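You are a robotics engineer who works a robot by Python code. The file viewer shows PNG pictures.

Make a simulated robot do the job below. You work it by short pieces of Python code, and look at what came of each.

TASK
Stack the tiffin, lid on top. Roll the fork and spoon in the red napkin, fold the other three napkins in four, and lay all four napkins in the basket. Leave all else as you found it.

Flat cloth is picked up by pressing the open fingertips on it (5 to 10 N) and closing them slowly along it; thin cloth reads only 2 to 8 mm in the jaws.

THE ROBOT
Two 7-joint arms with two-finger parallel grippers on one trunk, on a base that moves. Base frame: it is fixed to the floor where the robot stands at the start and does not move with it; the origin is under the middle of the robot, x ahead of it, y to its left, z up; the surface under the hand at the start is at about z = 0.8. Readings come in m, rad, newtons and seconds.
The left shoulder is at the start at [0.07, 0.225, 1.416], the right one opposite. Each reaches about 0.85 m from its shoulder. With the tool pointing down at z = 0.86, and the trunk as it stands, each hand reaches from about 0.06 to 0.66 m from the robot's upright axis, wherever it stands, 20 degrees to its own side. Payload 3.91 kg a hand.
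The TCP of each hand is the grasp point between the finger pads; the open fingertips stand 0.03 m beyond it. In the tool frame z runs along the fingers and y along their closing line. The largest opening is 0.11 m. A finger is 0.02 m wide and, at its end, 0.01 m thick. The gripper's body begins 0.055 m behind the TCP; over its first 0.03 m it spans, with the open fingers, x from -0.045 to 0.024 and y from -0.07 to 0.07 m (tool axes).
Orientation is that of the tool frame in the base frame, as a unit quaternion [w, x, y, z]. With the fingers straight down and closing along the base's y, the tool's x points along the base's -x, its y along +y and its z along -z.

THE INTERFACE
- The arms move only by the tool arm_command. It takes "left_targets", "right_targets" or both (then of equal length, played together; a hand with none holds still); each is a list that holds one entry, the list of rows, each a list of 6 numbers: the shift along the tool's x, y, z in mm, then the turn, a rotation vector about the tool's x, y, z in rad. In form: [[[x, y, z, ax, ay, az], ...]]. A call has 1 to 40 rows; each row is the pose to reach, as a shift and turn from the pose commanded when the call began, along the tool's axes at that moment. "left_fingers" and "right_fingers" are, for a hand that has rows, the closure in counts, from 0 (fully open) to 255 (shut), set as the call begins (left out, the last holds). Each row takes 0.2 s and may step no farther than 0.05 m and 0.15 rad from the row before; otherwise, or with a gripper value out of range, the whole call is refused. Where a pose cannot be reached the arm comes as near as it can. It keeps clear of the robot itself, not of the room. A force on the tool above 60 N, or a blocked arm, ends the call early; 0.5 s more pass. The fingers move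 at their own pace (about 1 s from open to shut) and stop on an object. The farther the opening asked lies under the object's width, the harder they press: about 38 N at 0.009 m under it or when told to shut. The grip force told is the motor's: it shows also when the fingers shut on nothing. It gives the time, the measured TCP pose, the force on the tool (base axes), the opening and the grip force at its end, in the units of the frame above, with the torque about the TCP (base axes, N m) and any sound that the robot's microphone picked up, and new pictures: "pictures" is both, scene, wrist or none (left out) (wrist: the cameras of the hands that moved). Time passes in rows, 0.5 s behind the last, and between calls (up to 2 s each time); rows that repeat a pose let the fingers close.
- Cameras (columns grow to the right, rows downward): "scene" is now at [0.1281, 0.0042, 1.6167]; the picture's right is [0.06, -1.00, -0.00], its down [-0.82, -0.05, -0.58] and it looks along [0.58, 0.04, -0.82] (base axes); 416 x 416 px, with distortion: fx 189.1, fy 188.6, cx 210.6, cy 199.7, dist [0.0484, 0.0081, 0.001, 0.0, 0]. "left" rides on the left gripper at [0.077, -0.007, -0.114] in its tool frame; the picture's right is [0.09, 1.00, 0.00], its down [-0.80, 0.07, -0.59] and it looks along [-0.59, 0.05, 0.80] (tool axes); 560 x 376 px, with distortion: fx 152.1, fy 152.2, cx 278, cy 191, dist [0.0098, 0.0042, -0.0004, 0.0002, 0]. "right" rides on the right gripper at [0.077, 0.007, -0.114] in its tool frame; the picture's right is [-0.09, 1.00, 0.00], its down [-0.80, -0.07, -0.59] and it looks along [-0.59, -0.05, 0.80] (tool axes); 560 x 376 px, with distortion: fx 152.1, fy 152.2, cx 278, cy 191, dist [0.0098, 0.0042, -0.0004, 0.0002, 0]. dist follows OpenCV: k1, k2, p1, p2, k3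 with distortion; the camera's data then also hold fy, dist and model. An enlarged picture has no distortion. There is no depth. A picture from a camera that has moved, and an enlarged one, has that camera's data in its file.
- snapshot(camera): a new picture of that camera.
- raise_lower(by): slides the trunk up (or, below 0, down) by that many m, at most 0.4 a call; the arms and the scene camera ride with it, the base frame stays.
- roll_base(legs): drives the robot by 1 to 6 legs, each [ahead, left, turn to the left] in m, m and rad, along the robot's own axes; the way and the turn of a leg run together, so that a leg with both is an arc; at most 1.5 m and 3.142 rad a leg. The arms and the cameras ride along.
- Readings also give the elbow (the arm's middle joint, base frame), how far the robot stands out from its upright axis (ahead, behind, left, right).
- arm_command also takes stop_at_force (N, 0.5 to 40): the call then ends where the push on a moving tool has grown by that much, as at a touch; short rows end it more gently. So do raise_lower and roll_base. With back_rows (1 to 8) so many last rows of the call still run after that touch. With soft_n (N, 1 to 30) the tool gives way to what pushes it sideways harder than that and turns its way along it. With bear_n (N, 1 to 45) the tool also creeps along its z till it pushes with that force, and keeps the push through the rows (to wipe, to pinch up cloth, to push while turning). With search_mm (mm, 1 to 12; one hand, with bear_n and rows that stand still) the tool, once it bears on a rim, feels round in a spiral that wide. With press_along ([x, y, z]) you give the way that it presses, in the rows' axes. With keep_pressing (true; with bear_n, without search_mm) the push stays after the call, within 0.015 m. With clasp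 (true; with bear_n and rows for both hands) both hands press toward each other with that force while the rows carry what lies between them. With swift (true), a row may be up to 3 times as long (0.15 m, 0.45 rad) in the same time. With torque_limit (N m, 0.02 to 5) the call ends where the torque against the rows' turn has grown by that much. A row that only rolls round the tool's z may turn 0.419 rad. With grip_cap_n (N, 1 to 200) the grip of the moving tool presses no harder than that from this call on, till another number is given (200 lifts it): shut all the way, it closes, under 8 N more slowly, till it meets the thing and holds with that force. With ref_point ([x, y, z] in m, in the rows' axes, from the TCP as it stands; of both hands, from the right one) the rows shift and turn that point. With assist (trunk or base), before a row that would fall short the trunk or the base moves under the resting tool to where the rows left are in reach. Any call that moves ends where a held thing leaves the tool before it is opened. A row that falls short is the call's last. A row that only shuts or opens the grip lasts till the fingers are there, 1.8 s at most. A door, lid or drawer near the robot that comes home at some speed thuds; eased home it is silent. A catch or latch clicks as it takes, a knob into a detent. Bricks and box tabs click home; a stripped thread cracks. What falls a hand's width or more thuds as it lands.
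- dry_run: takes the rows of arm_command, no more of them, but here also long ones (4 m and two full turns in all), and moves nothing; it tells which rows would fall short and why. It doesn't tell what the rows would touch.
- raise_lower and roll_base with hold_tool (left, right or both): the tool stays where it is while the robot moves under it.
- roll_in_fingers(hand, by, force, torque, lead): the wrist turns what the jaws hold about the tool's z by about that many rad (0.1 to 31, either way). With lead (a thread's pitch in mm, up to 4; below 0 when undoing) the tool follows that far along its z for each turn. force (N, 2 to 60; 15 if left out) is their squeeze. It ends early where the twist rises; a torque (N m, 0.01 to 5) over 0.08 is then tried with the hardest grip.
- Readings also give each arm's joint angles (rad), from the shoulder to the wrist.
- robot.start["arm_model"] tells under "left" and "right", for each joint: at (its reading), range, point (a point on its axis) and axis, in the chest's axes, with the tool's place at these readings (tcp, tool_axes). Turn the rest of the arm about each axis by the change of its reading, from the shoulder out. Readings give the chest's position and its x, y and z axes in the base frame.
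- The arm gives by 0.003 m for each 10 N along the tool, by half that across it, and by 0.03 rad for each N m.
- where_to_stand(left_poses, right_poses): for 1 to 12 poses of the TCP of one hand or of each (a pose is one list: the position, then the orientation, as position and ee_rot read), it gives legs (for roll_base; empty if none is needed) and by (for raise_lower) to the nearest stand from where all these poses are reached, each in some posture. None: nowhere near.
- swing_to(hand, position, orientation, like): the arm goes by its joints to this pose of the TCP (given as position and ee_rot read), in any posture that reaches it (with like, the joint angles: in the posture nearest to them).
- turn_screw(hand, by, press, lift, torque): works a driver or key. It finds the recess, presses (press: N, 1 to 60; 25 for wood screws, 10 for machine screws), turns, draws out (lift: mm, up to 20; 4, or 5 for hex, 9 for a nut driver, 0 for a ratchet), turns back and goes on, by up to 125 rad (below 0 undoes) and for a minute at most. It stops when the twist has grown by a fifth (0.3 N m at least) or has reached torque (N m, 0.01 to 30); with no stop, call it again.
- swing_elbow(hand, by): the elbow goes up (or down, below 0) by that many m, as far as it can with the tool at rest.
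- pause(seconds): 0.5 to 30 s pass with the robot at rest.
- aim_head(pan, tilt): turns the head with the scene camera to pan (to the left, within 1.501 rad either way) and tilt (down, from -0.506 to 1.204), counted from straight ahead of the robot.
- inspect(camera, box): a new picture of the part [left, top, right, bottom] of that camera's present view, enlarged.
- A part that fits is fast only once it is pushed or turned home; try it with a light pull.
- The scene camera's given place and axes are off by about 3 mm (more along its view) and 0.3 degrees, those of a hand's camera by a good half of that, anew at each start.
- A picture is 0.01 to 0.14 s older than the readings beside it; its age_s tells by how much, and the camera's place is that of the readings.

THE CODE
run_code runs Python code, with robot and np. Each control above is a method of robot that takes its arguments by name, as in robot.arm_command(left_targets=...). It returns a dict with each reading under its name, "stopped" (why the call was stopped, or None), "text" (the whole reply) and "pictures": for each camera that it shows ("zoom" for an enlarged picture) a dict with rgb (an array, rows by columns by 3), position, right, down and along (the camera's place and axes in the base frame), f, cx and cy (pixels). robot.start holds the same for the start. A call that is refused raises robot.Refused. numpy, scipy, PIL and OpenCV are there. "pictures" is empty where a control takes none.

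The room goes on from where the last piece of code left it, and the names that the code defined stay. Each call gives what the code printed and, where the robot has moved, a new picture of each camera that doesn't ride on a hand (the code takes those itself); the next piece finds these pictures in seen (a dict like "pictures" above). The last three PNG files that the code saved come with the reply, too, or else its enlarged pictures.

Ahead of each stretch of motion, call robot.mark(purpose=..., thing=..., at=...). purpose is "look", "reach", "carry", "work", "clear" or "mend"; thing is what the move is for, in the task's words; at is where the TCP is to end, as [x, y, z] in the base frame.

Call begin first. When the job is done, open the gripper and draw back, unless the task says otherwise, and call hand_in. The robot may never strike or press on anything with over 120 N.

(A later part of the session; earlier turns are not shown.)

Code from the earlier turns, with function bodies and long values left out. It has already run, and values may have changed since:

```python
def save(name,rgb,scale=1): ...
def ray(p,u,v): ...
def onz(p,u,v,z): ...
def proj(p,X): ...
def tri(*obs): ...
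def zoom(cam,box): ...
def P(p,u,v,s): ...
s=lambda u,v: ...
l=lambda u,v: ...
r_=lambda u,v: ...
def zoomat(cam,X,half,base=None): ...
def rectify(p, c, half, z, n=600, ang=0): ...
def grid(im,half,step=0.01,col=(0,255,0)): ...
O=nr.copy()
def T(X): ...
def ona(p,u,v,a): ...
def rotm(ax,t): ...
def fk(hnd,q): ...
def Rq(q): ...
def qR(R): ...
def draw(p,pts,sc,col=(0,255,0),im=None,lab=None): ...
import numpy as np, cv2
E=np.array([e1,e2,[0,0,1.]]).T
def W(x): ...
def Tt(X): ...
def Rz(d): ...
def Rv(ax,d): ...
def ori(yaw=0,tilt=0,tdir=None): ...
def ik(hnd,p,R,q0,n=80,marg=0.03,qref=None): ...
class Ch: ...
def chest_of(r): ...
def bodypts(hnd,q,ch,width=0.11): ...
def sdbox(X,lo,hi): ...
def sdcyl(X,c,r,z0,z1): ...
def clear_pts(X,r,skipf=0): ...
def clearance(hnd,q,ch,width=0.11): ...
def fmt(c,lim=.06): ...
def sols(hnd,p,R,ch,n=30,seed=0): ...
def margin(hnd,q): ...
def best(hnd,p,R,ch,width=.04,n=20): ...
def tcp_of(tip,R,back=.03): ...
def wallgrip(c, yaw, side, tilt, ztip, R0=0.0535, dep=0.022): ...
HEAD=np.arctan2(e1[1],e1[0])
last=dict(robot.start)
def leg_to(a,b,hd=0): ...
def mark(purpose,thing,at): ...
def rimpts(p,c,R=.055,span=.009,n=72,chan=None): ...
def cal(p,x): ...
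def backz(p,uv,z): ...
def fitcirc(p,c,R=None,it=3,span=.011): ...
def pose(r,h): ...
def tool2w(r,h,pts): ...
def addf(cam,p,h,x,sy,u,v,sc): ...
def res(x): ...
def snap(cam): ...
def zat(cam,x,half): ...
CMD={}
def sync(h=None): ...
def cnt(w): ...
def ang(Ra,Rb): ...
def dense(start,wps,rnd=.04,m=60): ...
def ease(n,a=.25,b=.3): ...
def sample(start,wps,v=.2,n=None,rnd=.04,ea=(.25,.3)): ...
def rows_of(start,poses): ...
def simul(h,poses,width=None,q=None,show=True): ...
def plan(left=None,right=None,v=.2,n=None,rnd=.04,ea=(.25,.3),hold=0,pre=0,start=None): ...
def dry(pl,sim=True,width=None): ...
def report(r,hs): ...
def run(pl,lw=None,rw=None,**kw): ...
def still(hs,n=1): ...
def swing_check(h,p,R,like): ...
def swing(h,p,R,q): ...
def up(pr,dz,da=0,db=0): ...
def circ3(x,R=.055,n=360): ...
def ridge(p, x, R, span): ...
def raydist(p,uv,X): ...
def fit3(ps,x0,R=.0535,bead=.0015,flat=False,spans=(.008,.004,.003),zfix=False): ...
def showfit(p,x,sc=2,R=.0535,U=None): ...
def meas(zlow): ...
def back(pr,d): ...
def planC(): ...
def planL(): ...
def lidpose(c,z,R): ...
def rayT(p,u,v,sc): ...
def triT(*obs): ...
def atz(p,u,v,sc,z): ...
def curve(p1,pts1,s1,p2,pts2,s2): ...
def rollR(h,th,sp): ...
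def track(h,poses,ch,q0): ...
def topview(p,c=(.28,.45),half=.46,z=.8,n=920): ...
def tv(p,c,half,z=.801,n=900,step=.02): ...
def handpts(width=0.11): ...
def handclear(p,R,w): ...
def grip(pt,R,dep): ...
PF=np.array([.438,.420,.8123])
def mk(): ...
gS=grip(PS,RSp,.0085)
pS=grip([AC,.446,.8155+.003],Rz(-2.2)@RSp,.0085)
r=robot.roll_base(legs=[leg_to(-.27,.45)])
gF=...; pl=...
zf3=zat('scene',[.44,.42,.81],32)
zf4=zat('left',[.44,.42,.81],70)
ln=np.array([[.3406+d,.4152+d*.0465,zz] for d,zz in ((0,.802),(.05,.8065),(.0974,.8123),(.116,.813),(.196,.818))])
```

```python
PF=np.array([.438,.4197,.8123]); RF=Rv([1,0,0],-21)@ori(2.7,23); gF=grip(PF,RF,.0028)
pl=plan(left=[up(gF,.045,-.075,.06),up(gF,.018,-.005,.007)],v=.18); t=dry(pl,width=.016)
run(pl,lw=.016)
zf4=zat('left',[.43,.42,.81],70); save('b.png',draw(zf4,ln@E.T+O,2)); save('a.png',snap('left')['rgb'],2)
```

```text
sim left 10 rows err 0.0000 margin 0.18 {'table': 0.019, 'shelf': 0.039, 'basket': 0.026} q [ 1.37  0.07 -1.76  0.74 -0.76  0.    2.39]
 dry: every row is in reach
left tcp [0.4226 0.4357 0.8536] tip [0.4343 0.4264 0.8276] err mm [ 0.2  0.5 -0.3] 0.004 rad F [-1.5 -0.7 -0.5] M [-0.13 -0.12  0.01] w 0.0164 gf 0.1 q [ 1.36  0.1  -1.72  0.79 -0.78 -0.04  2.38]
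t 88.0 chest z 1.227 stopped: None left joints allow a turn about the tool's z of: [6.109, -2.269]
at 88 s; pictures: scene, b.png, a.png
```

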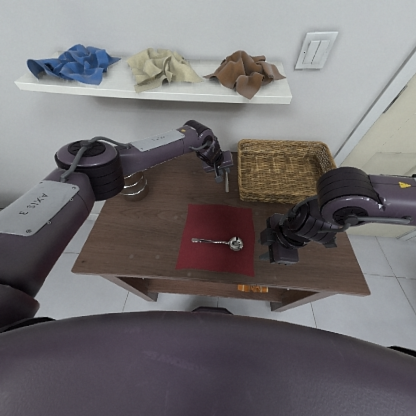

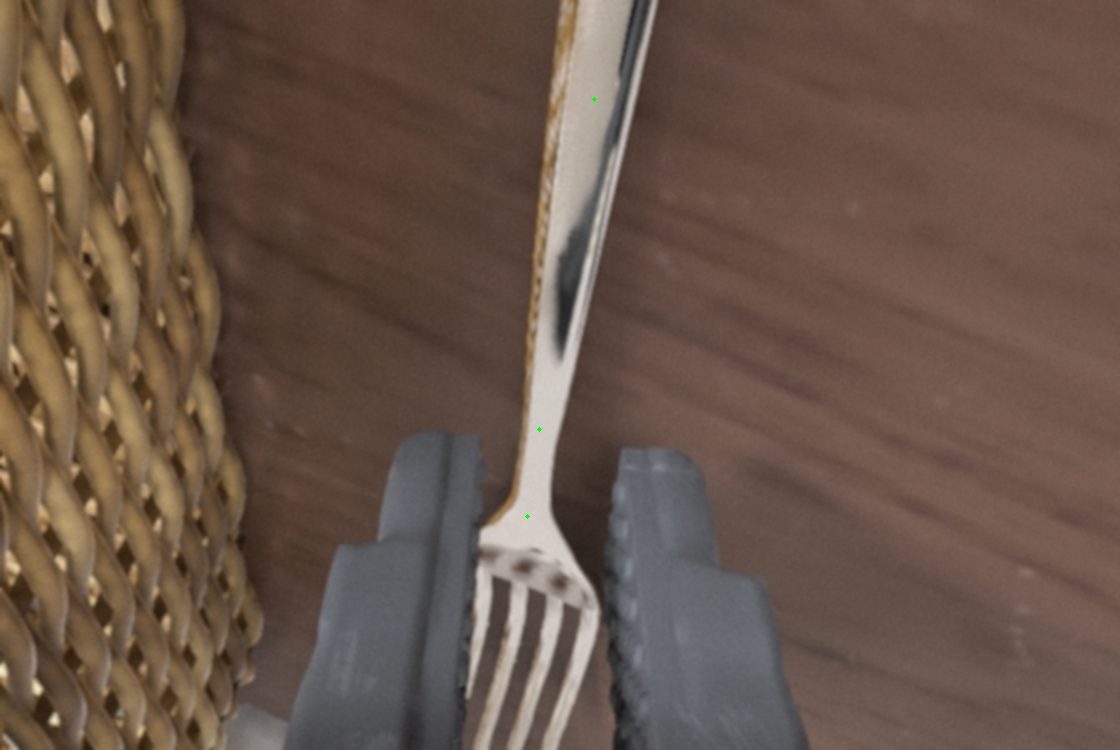

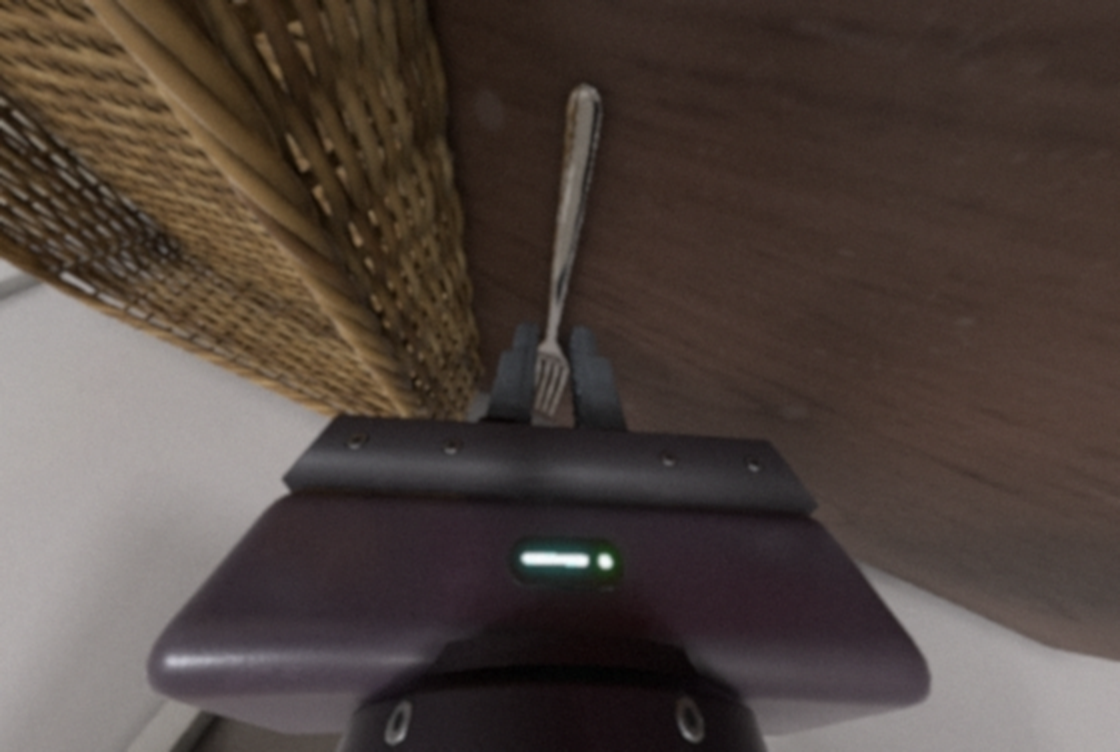

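```python
run(plan(left=[back(gF,-.001)],n=5,ea=(0,0)),stop_at_force=5)
run(still(['left']),lw=0,grip_cap_n=20)
zf4=zat('left',[.43,.42,.81],70); save('b.png',draw(zf4,ln@E.T+O,2))
```

```text
left tcp [0.4279 0.4284 0.8359] tip [0.4396 0.4191 0.8099] err mm [0.1 0.5 0.9] 0.004 rad F [-1.4  1.4  2.6] M [-0.18 -0.09  0.08] w 0.0163 gf 0.0 q [ 1.33  0.02 -1.74  0.66 -0.75 -0.01  2.34]
t 89.5 chest z 1.2271 stopped: None left joints allow a turn about the tool's z of: [6.109, -2.443]
left tcp [0.4275 0.428  0.8349] tip [0.4392 0.4186 0.8089] err mm [-0.3  0.1 -0.1] 0.004 rad F [-1.7 -0.1  0.4] M [-0.12 -0.25  0.16] w 0.0062 gf 28.8 q [ 1.32  0.02 -1.73  0.66 -0.75 -0.01  2.34]
t 90.7 chest z 1.227 stopped: None left joints allow a turn about the tool's z of: [6.109, -2.443]
at 91 s; pictures: scene, b.png
```

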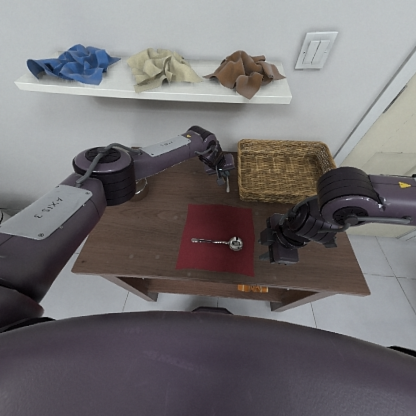

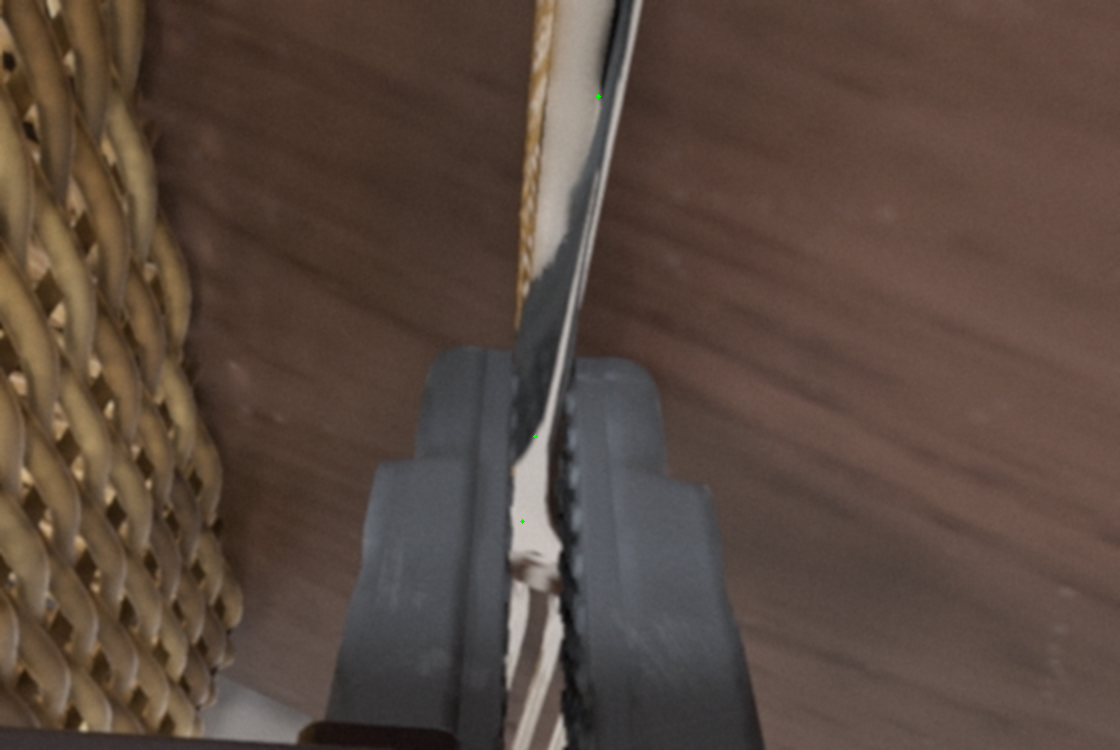

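```python
dep=.0038
def fk_pose(pt,dyaw): return grip(pt,Rz(dyaw)@RF,dep)
pF=fk_pose([.118,.44,.8123+.018],-95.3)
pl=plan(left=[up(CMD['left'],.022,-.012,.012),fk_pose([.31,.48,.88],-10),fk_pose([.16,.47,.885],-70),up(pF,.035),up(pF,.006)],v=.2); t=dry(pl,width=.007); assert 'every' in t
fl=np.array([[d-.0974,(d-.0974)*.0465,zz-.8123] for d,zz in ((0,.802),(.145,.802),(.196,.818))])@RF+np.array([0,0,.03-dep])
print(min(min(clear_pts(fl@R.T+p,np.full(3,.013))['basket'],9) for p,R in pl['left']))
mark('carry','fork',pF[0])
run(pl)
save('a.png',zat('scene',[.13,.445,.82],50)['rgb'],2.2); save('b.png',zat('left',[.12,.5,.81],130)['rgb'],2); save('c.png',zat('right',[.12,.39,.82],80)['rgb'],2)
```

```text
sim left 23 rows err 0.0002 margin 0.46 {'table': 0.011, 'shelf': 0.041, 'basket': 0.017} q [ 1.51  0.41 -1.93  1.61 -0.96  0.4   1.26]
 dry: every row is in reach
0.012175974807772107
left tcp [0.1271 0.4498 0.8588] tip [0.1166 0.439  0.8329] err mm [ 0.   0.4 -0.2] 0.006 rad F [ 1.3  0.8 -0.4] M [-0.28  0.08  0.04] w 0.0062 gf 28.8 q [ 1.54  0.41 -1.96  1.63 -0.93  0.41  1.29]
t 96.2 chest z 1.2273 stopped: None left joints allow a turn about the tool's z of: [4.712, -1.92]
at 96 s; pictures: scene, a.png, b.png, c.png
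```

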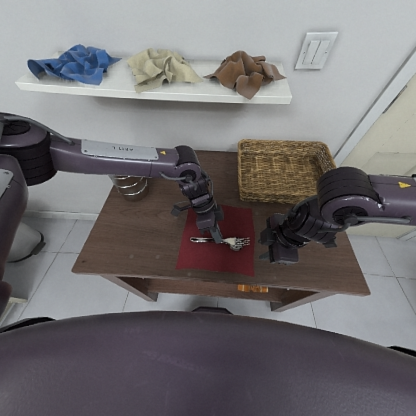

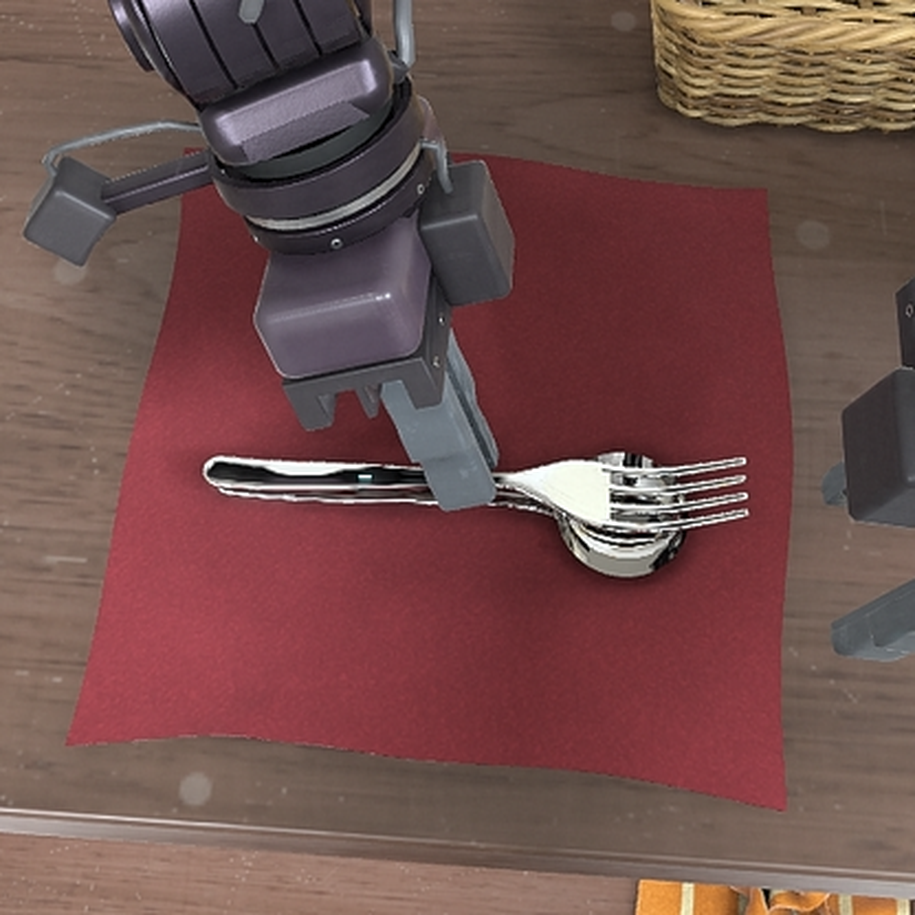

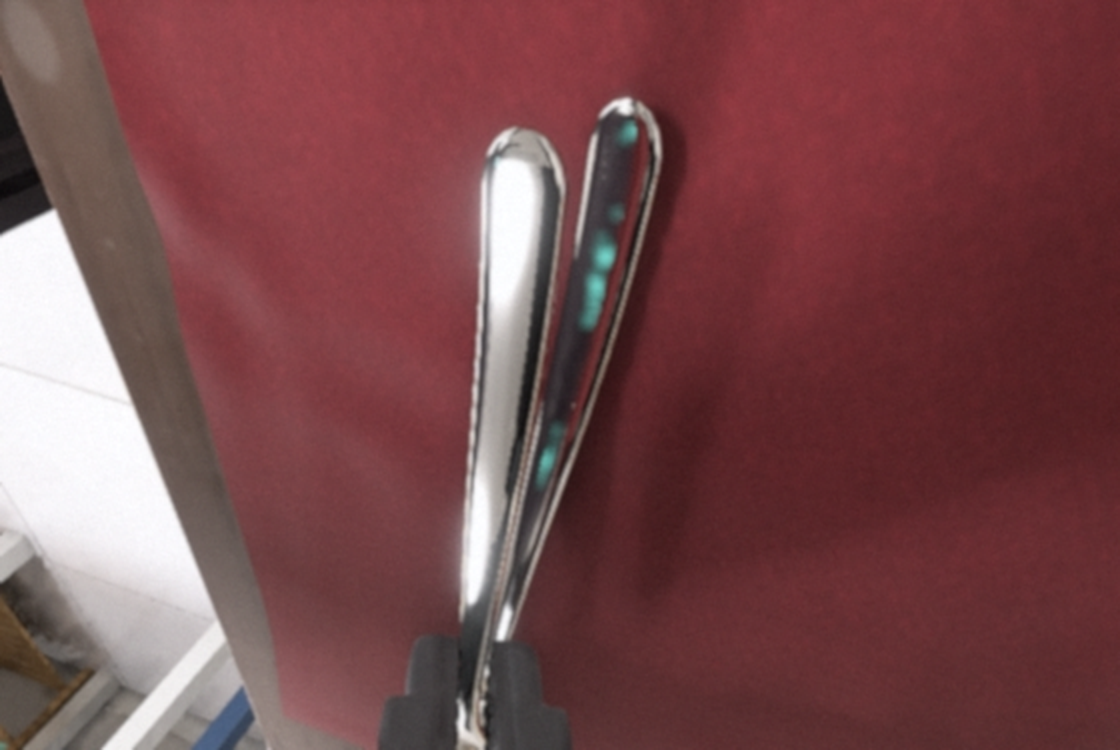

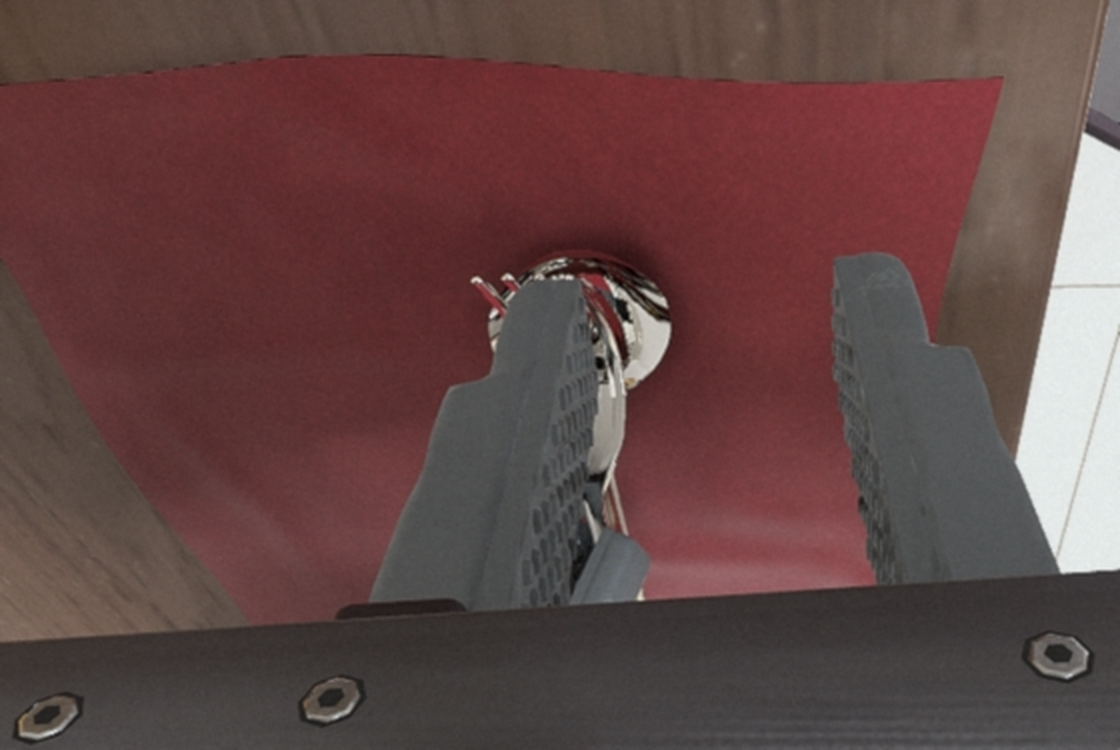

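```python
za=zat('scene',[.13,.445,.82],50); zb=zat('left',[.12,.5,.81],130); zc=zat('right',[.12,.39,.82],80)
print('fork end',triT((za,203,470,2.2),(zb,518,127,2)),'far tine',triT((za,746,460,2.2),(zc,475,279,2)))
ft=triT((za,746,460,2.2),(zc,475,279,2))[0]
print('near tine',atz(za,747,513,2.2,ft[2]),'spoon end',atz(zb,630,97,2,.805),'bowl',atz(za,622,514,2.2,.815),atz(zc,580,318,2,.815))
```

```text
fork end (array([0.1155, 0.5362, 0.8291]), [0.0003, 0.0003]) far tine (array([0.125 , 0.3418, 0.8439]), [0.0007, 0.0007])
near tine [0.1059 0.3424 0.8439] spoon end [0.1232 0.535  0.805 ] bowl [0.1146 0.3828 0.815 ] [0.1129 0.3763 0.815 ]
at 96 s; pictures: 251_zoom.png, 253_zoom.png, 255_zoom.png
```

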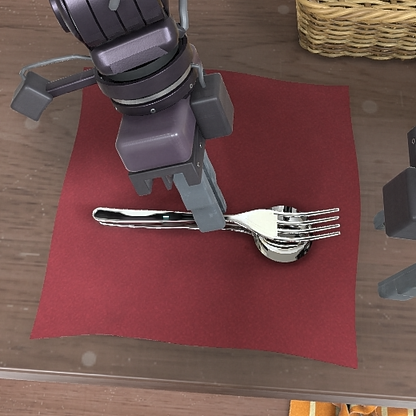

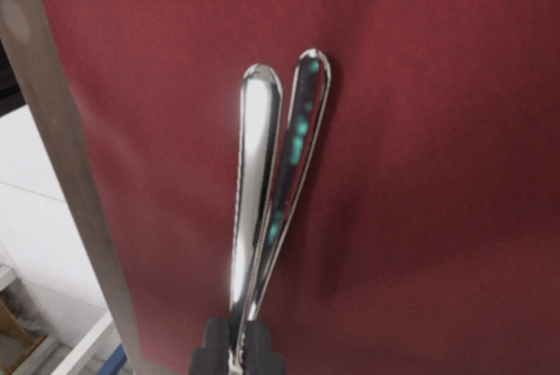

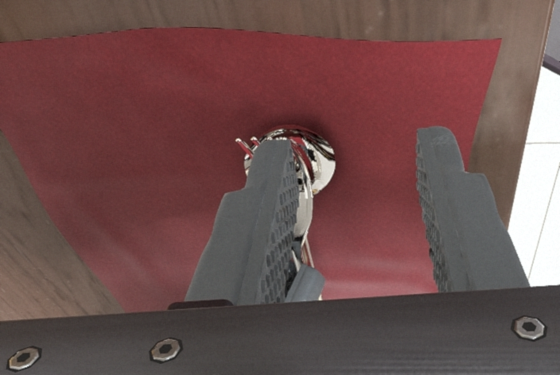

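```python
pF=fk_pose([.1205,.44,.8123+.0125],-97.7)
run(plan(left=[pF],n=4,ea=(0,0)),stop_at_force=5)
mark('clear','fork',up(pF,.05)[0])
run(still(['left']),lw=.016)
save('a.png',zat('scene',[.13,.445,.82],50)['rgb'],2.2); save('b.png',zat('left',[.12,.5,.81],130)['rgb'],2)
```

```text
left tcp [0.1298 0.4493 0.8481] tip [0.119  0.4389 0.8221] err mm [-0.2  0.2  0.6] 0.005 rad F [0.1 0.9 0.1] M [-0.19 -0.1   0.31] w 0.0062 gf 28.4 q [ 1.52  0.38 -1.98  1.59 -0.93  0.43  1.24]
t 97.4 chest z 1.2273 stopped: None left joints allow a turn about the tool's z of: [4.538, -1.92]
left tcp [0.1297 0.4491 0.8482] tip [0.1188 0.4388 0.8222] err mm [-0.2  0.1  0.7] 0.005 rad F [0.4 1.3 0.7] M [-0.37 -0.13  0.21] w 0.0162 gf 0.1 q [ 1.52  0.38 -1.98  1.58 -0.93  0.43  1.24]
t 98.2 chest z 1.2273 stopped: None left joints allow a turn about the tool's z of: [4.538, -1.92]
at 98 s; pictures: scene, a.png, b.png
```

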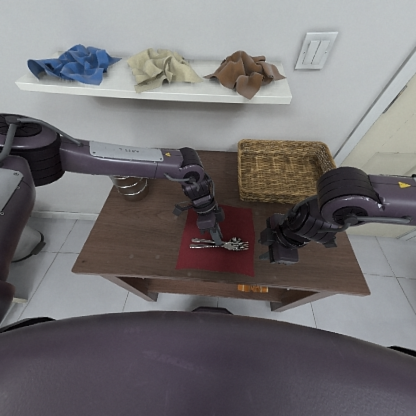

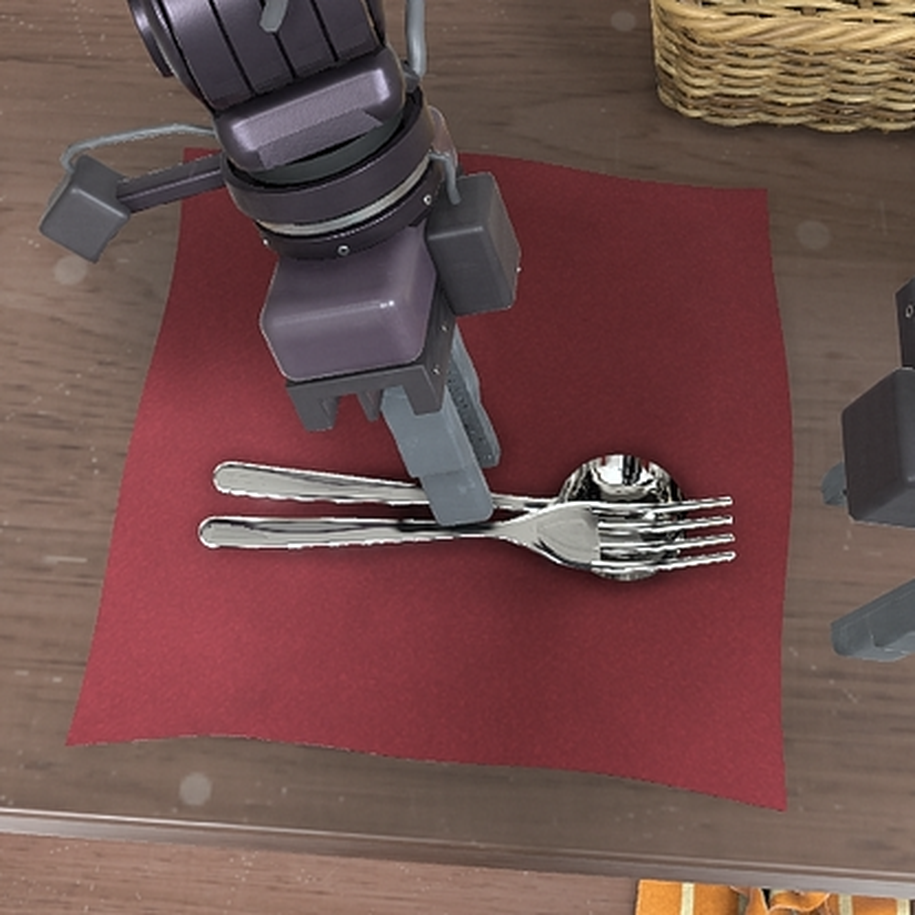

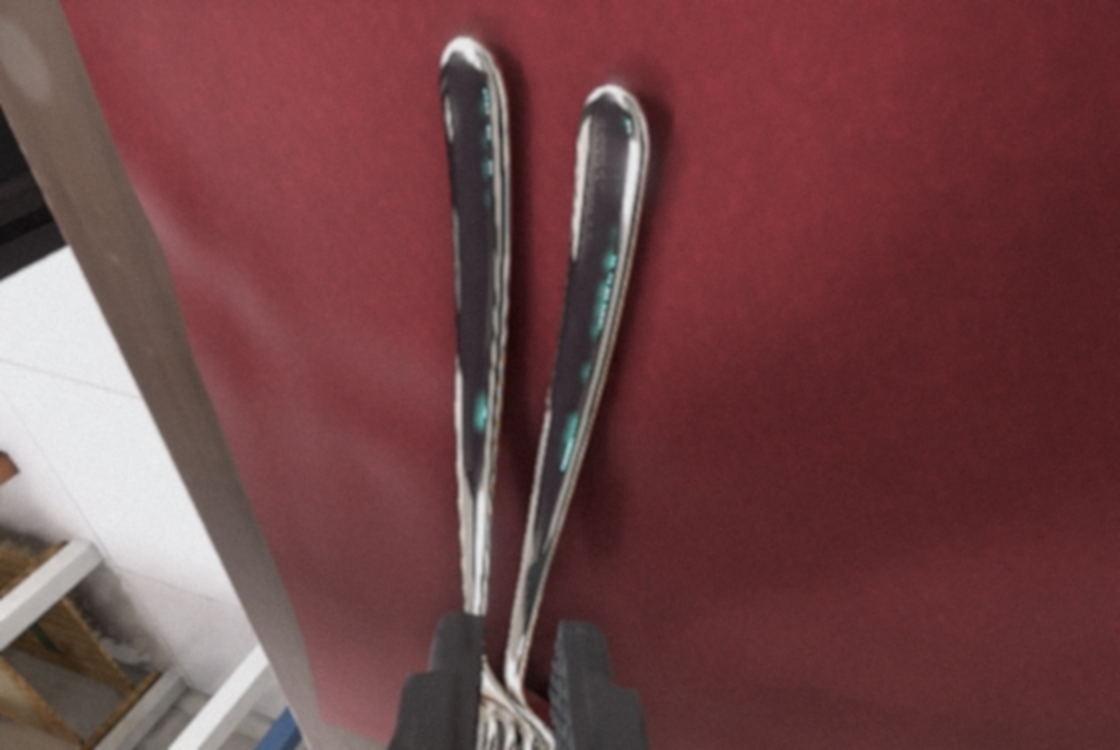

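```python
def tipP(tip,R): return (np.array(tip,float)-R[:,2]*.03,R)
eL=tipP([.028+.019,.52,.806],rollR('left',0,0)); eR=tipP([.0235+.019,.37,.806],rollR('right',0,0))
pl=plan(left=[up(CMD['left'],.035,.005,.005),up(eL,.045),eL],right=[up(eR,.05),eR],v=.16); t=dry(pl,width=.034)
fold=lambda h,b:[tipP([.055,b,.835],rollR(h,10,5)),tipP([.10,b,.85],rollR(h,30,12)),tipP([.16,b,.83],rollR(h,45,20))]
pl2=plan(left=[eL]+fold('left',.52),right=[eR]+fold('right',.37),v=.2); dry(pl2,width=.01)
```

```text
sim left 11 rows err 0.0002 margin 0.32 {'table': 0.006} q [ 1.62  0.38 -2.1   2.09 -1.09 -0.2   1.64]
 sim right 11 rows err 0.0002 margin 0.16 {'table': 0.006} q [ 1.53  0.46 -2.01  2.11 -1.19 -0.26  1.6 ]
 dry: every row is in reach
 sim left 15 rows err 0.0001 margin 0.25 {'table': 0.007} q [ 1.52  0.12 -2.32  0.93 -1.2   1.2   0.87]
 sim right 15 rows err 0.0002 margin 0.08 {'table': 0.015, 'basket': -0.01} q [ 1.47  0.13 -2.24  0.85 -1.39  1.15  0.7 ]
 dry: every row is in reach
at 98 s; pictures: scene
```

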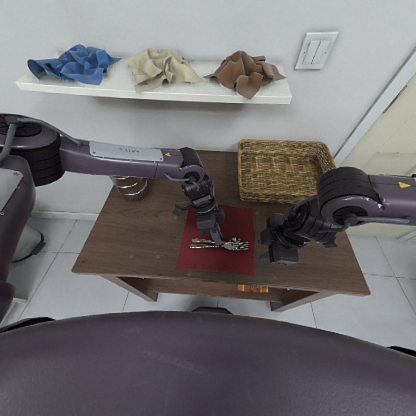

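```python
mark('reach','red napkin',eL[0])
run(pl,lw=.034,rw=.034)
run(still(['left','right'],4),bear_n=7)
save('a.png',zat('scene',[.08,.445,.82],50)['rgb'],2.2); save('b.png',zat('left',[.06,.52,.81],100)['rgb'],2); save('c.png',zat('right',[.06,.37,.81],100)['rgb'],2)
```

```text
left tcp [0.0464 0.5209 0.8358] tip [0.0463 0.5208 0.8058] err mm [-0.6  0.9 -0.2] 0.005 rad F [1.4 0.1 2. ] M [-0.08  0.14  0.18] w 0.0342 gf 0.0 q [ 1.63  0.38 -2.12  2.1  -1.08 -0.21  1.65]
right tcp [0.0428 0.3719 0.8363] tip [0.0428 0.3717 0.8063] err mm [0.3 1.9 0.3] 0.006 rad F [ 0.9 -0.2  1.1] M [0.03 0.11 0.14] w 0.0332 gf 0.0 q [ 1.51  0.46 -2.    2.11 -1.21 -0.28  1.62]
t 100.8 chest z 1.2284 stopped: None left joints allow a turn about the tool's z of: [4.887, -1.396] right joints allow a turn about the tool's z of: [1.396, -4.887]
left tcp [0.0468 0.5206 0.8321] tip [0.0467 0.5205 0.8021] err mm [-0.2  0.6 -3.9] 0.005 rad F [0.  0.3 2.9] M [ 0.02 -0.09  0.23] w 0.0342 gf 0.0 q [ 1.62  0.38 -2.12  2.09 -1.08 -0.21  1.65]
right tcp [0.0423 0.3711 0.8314] tip [0.0424 0.371  0.8014] err mm [-0.2  1.1 -4.6] 0.006 rad F [1.  0.7 1.8] M [-0.12  0.18  0.08] w 0.0332 gf 0.0 q [ 1.5   0.46 -2.    2.1  -1.2  -0.29  1.61]
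t 102.1 chest z 1.2284 stopped: None left joints allow a turn about the tool's z of: [4.887, -1.396] right joints allow a turn about the tool's z of: [1.396, -4.887]
  (synced left )
  (synced right )
at 102 s; pictures: scene, a.png, b.png, c.png
```

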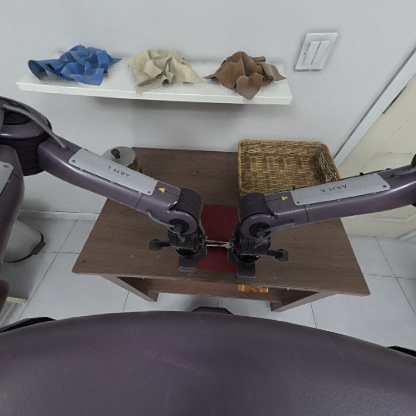

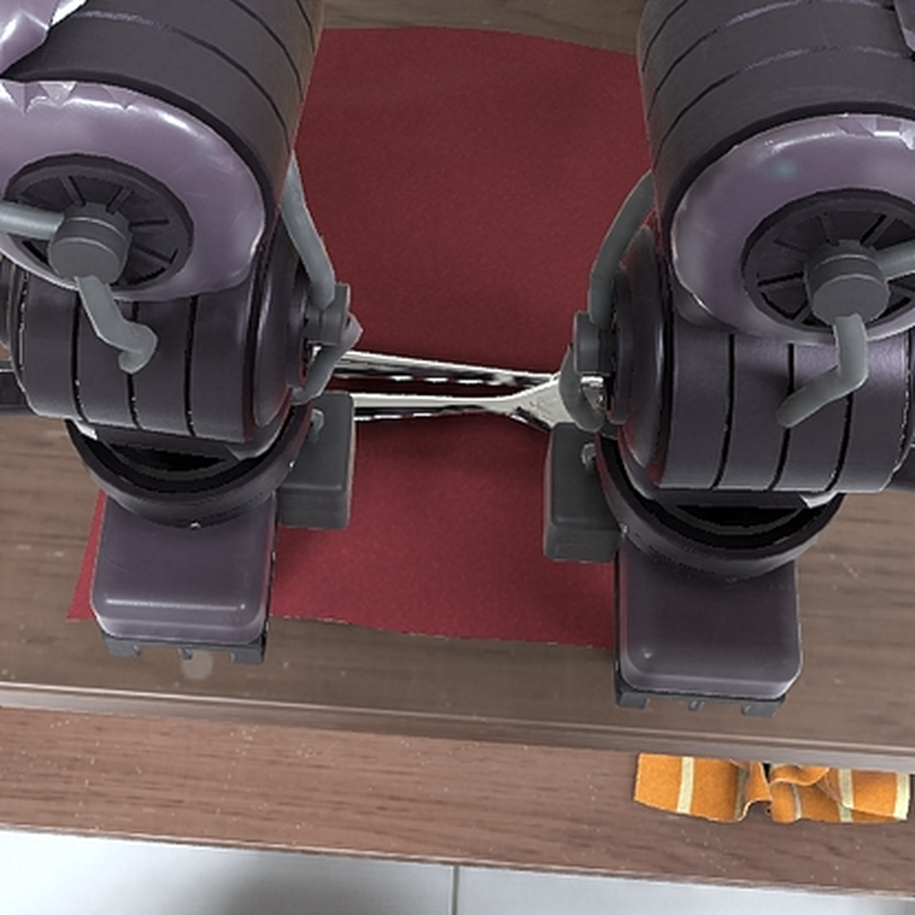

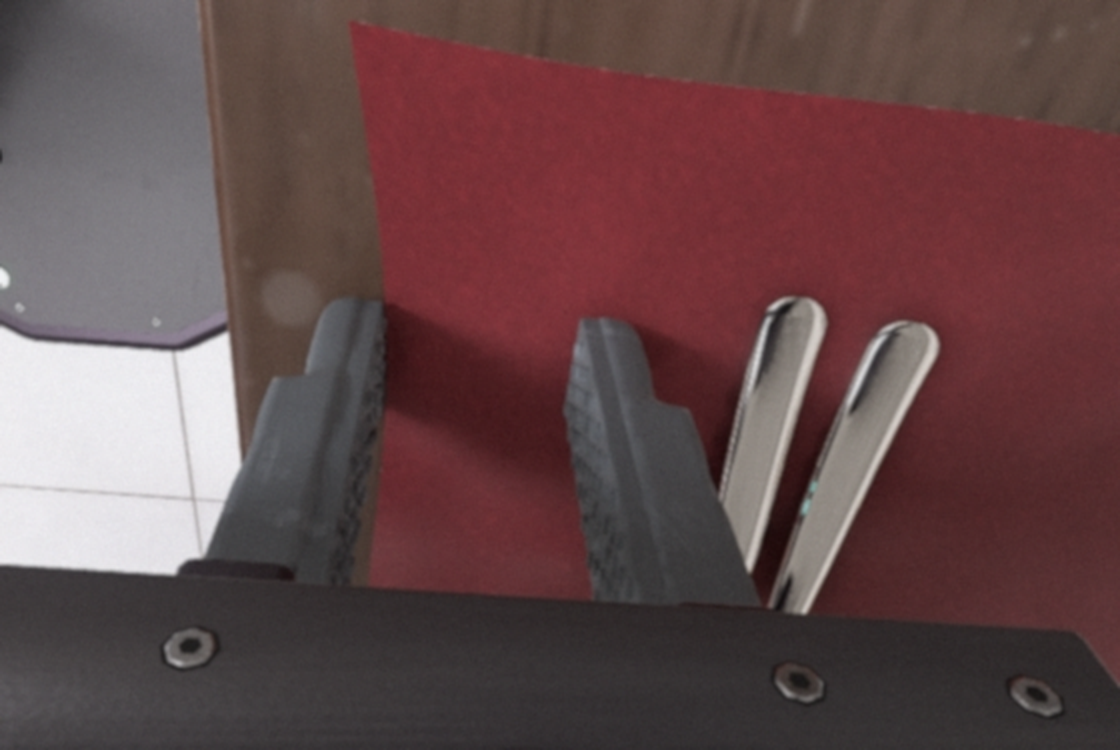

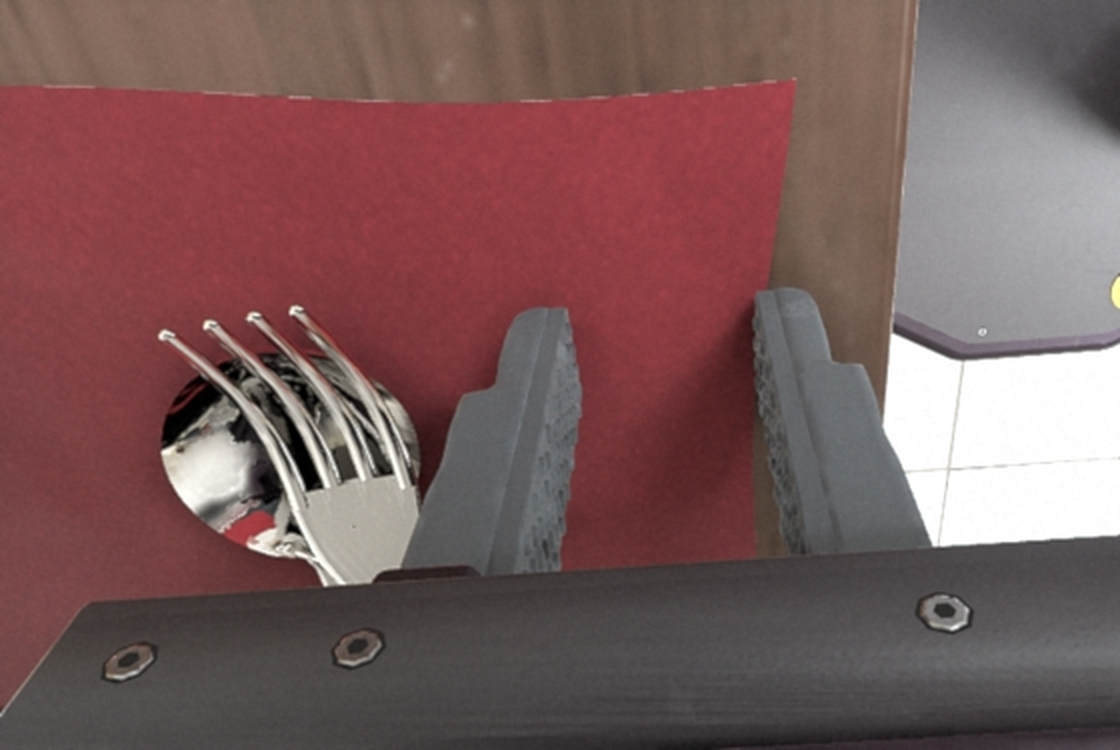

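```python
mark('work','red napkin',CMD['left'][0])
run(still(['left','right'],3),bear_n=7,keep_pressing=True)
run(still(['left','right'],6),bear_n=7,lw=0,rw=0,grip_cap_n=7.5)
save('a.png',zat('scene',[.08,.445,.82],50)['rgb'],2.2); save('b.png',zat('left',[.06,.52,.81],100)['rgb'],2); save('c.png',zat('right',[.06,.37,.81],100)['rgb'],2)
```

```text
left tcp [0.0468 0.5204 0.8313] tip [0.0467 0.5203 0.8013] err mm [-0.  -0.2 -0.8] 0.003 rad F [0.1 0.7 4.5] M [-0.07 -0.09  0.2 ] w 0.0342 gf 0.1 q [ 1.62  0.38 -2.12  2.09 -1.08 -0.22  1.64]
right tcp [0.0424 0.3712 0.8312] tip [0.0425 0.3711 0.8012] err mm [ 0.1  0.  -0.2] 0.003 rad F [ 1.3 -0.1  9.4] M [-0.15  0.3   0.07] w 0.0332 gf 0.1 q [ 1.5   0.46 -2.    2.1  -1.2  -0.29  1.6 ]
t 102.9 chest z 1.2286 stopped: None left joints allow a turn about the tool's z of: [4.887, -1.396] right joints allow a turn about the tool's z of: [1.396, -4.887]
  (synced left )
  (synced right )
left tcp [0.0466 0.5204 0.8312] tip [0.0465 0.5202 0.8012] err mm [-0.2  0.  -0.1] 0.004 rad F [-0.7 -0.8  8.6] M [-0.13 -0.02  0.13] w 0.0068 gf 9.7 q [ 1.62  0.38 -2.12  2.09 -1.08 -0.22  1.64]
right tcp [0.0425 0.3716 0.8313] tip [0.0425 0.3717 0.8013] err mm [0.1 0.4 0.1] 0.006 rad F [0.3 1.9 6.2] M [-0.01  0.05  0.  ] w 0.0021 gf 14.6 q [ 1.5   0.47 -2.    2.1  -1.19 -0.29  1.59]
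t 107.4 chest z 1.2285 stopped: None left joints allow a turn about the tool's z of: [4.887, -1.396] right joints allow a turn about the tool's z of: [1.396, -4.887]
  (synced left )
  (synced right )
at 107 s; pictures: scene, a.png, b.png, c.png
```

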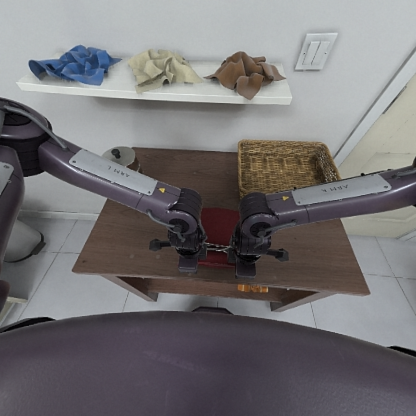

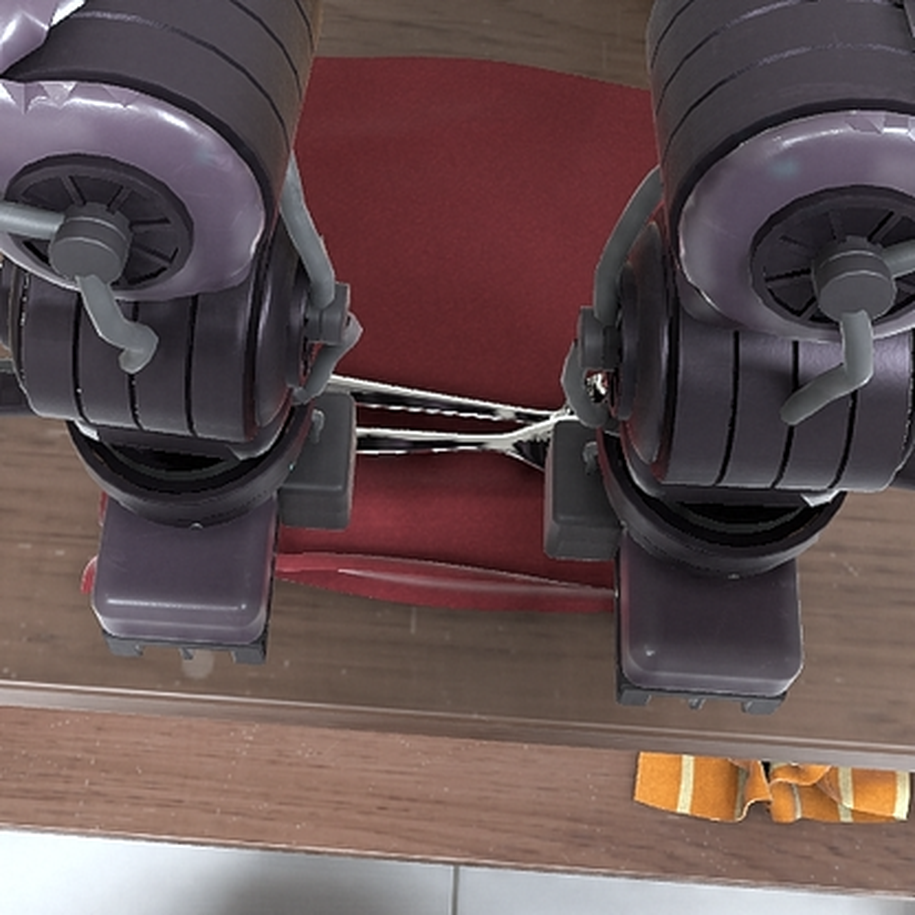

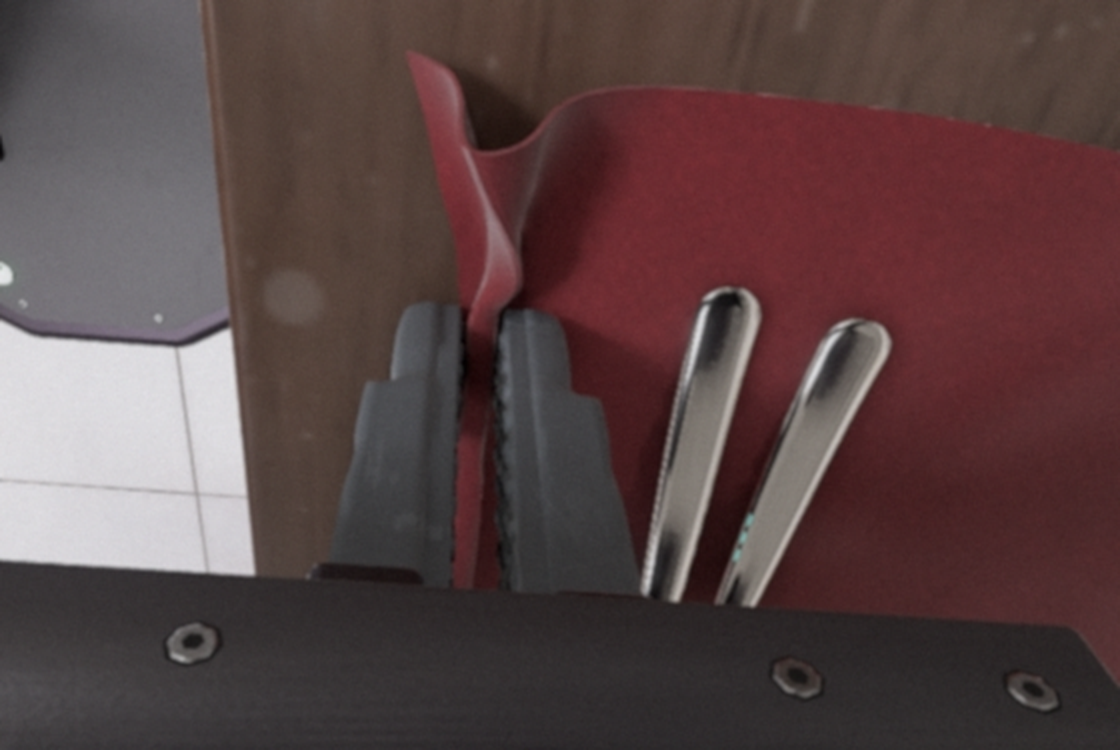

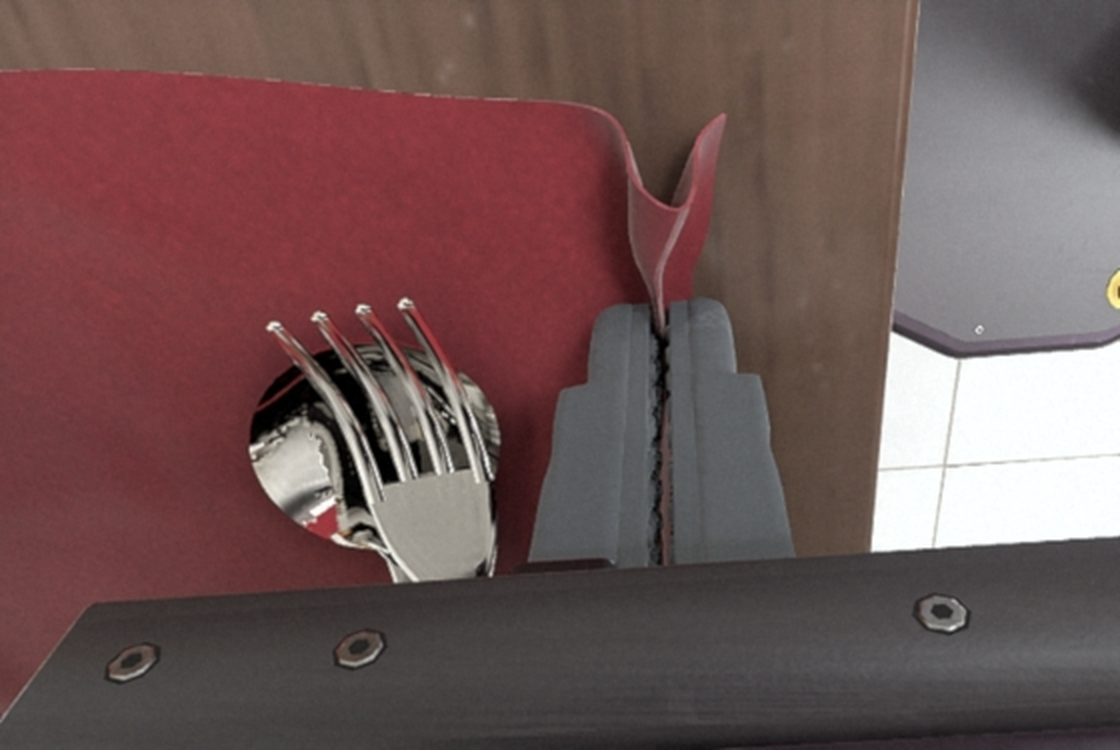

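```python
run(still(['left','right'],2),bear_n=5,lw=0,rw=0,grip_cap_n=20)
f1=lambda h,b,a0:[tipP([a0+.006,b,.825],rollR(h,3,0)),tipP([a0+.03,b,.846],rollR(h,15,4)),tipP([a0+.062,b,.846],rollR(h,28,8))]
pl=plan(left=f1('left',.52,.0466),right=f1('right',.3716,.0425),v=.08,rnd=.02); t=dry(pl); assert 'every' in t
run(pl)
def looks(c=(.10,.445,.82),half=50,hh=120):
    zs=zat('scene',c,half); save('a.png',zs['rgb'],2.2)
    o=[zs]
    for h,f in (('left','b.png'),('right','c.png')):
        p,R=pose(last,h); z=zat(h,p+R[:,2]*.03+R[:,0]*.01,hh); save(f,z['rgb'],2); o.append(z)
    return o
V=looks()
```

```text
left tcp [0.0468 0.5202 0.8313] tip [0.0468 0.5201 0.8013] err mm [ 0.3 -0.2  0.1] 0.004 rad F [-0.   0.8  5.6] M [-0.11  0.02  0.09] w 0.0047 gf 26.8 q [ 1.62  0.38 -2.12  2.09 -1.08 -0.22  1.64]
right tcp [0.0425 0.3717 0.8313] tip [0.0425 0.3716 0.8013] err mm [-0.   0.1  0. ] 0.006 rad F [0.6 0.5 7. ] M [-0.11  0.1  -0.06] w 0.002 gf 18.5 q [ 1.5   0.46 -2.    2.1  -1.2  -0.29  1.6 ]
t 108.5 chest z 1.2285 stopped: None left joints allow a turn about the tool's z of: [4.887, -1.396] right joints allow a turn about the tool's z of: [1.396, -4.887]
  (synced left )
  (synced right )
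 sim left 15 rows err 0.0002 margin 0.30 {'table': 0.006} q [ 1.64  0.38 -2.06  1.57 -1.16  0.57  1.2 ]
 sim right 15 rows err 0.0002 margin 0.17 {'table': 0.006} q [ 1.54  0.45 -1.91  1.57 -1.3   0.47  1.14]
 dry: every row is in reach
left tcp [0.1227 0.5245 0.8709] tip [0.1088 0.5203 0.8446] err mm [ 0.1  0.3 -1.3] 0.005 rad F [-0.4  0.3  1.6] M [-0.43 -0.3   0.25] w 0.0052 gf 21.4 q [ 1.64  0.39 -2.05  1.6  -1.16  0.55  1.21]
right tcp [0.1187 0.3668 0.87  ] tip [0.1049 0.3712 0.8438] err mm [ 0.3 -0.6 -2.2] 0.009 rad F [-0.8  1.2  0. ] M [-0.09 -0.11 -0.01] w 0.002 gf 18.7 q [ 1.58  0.46 -1.96  1.61 -1.24  0.49  1.18]
t 111.8 chest z 1.2282 stopped: None left joints allow a turn about the tool's z of: [4.538, -1.92] right joints allow a turn about the tool's z of: [1.92, -4.538]
at 112 s; pictures: scene, a.png, b.png, c.png
```

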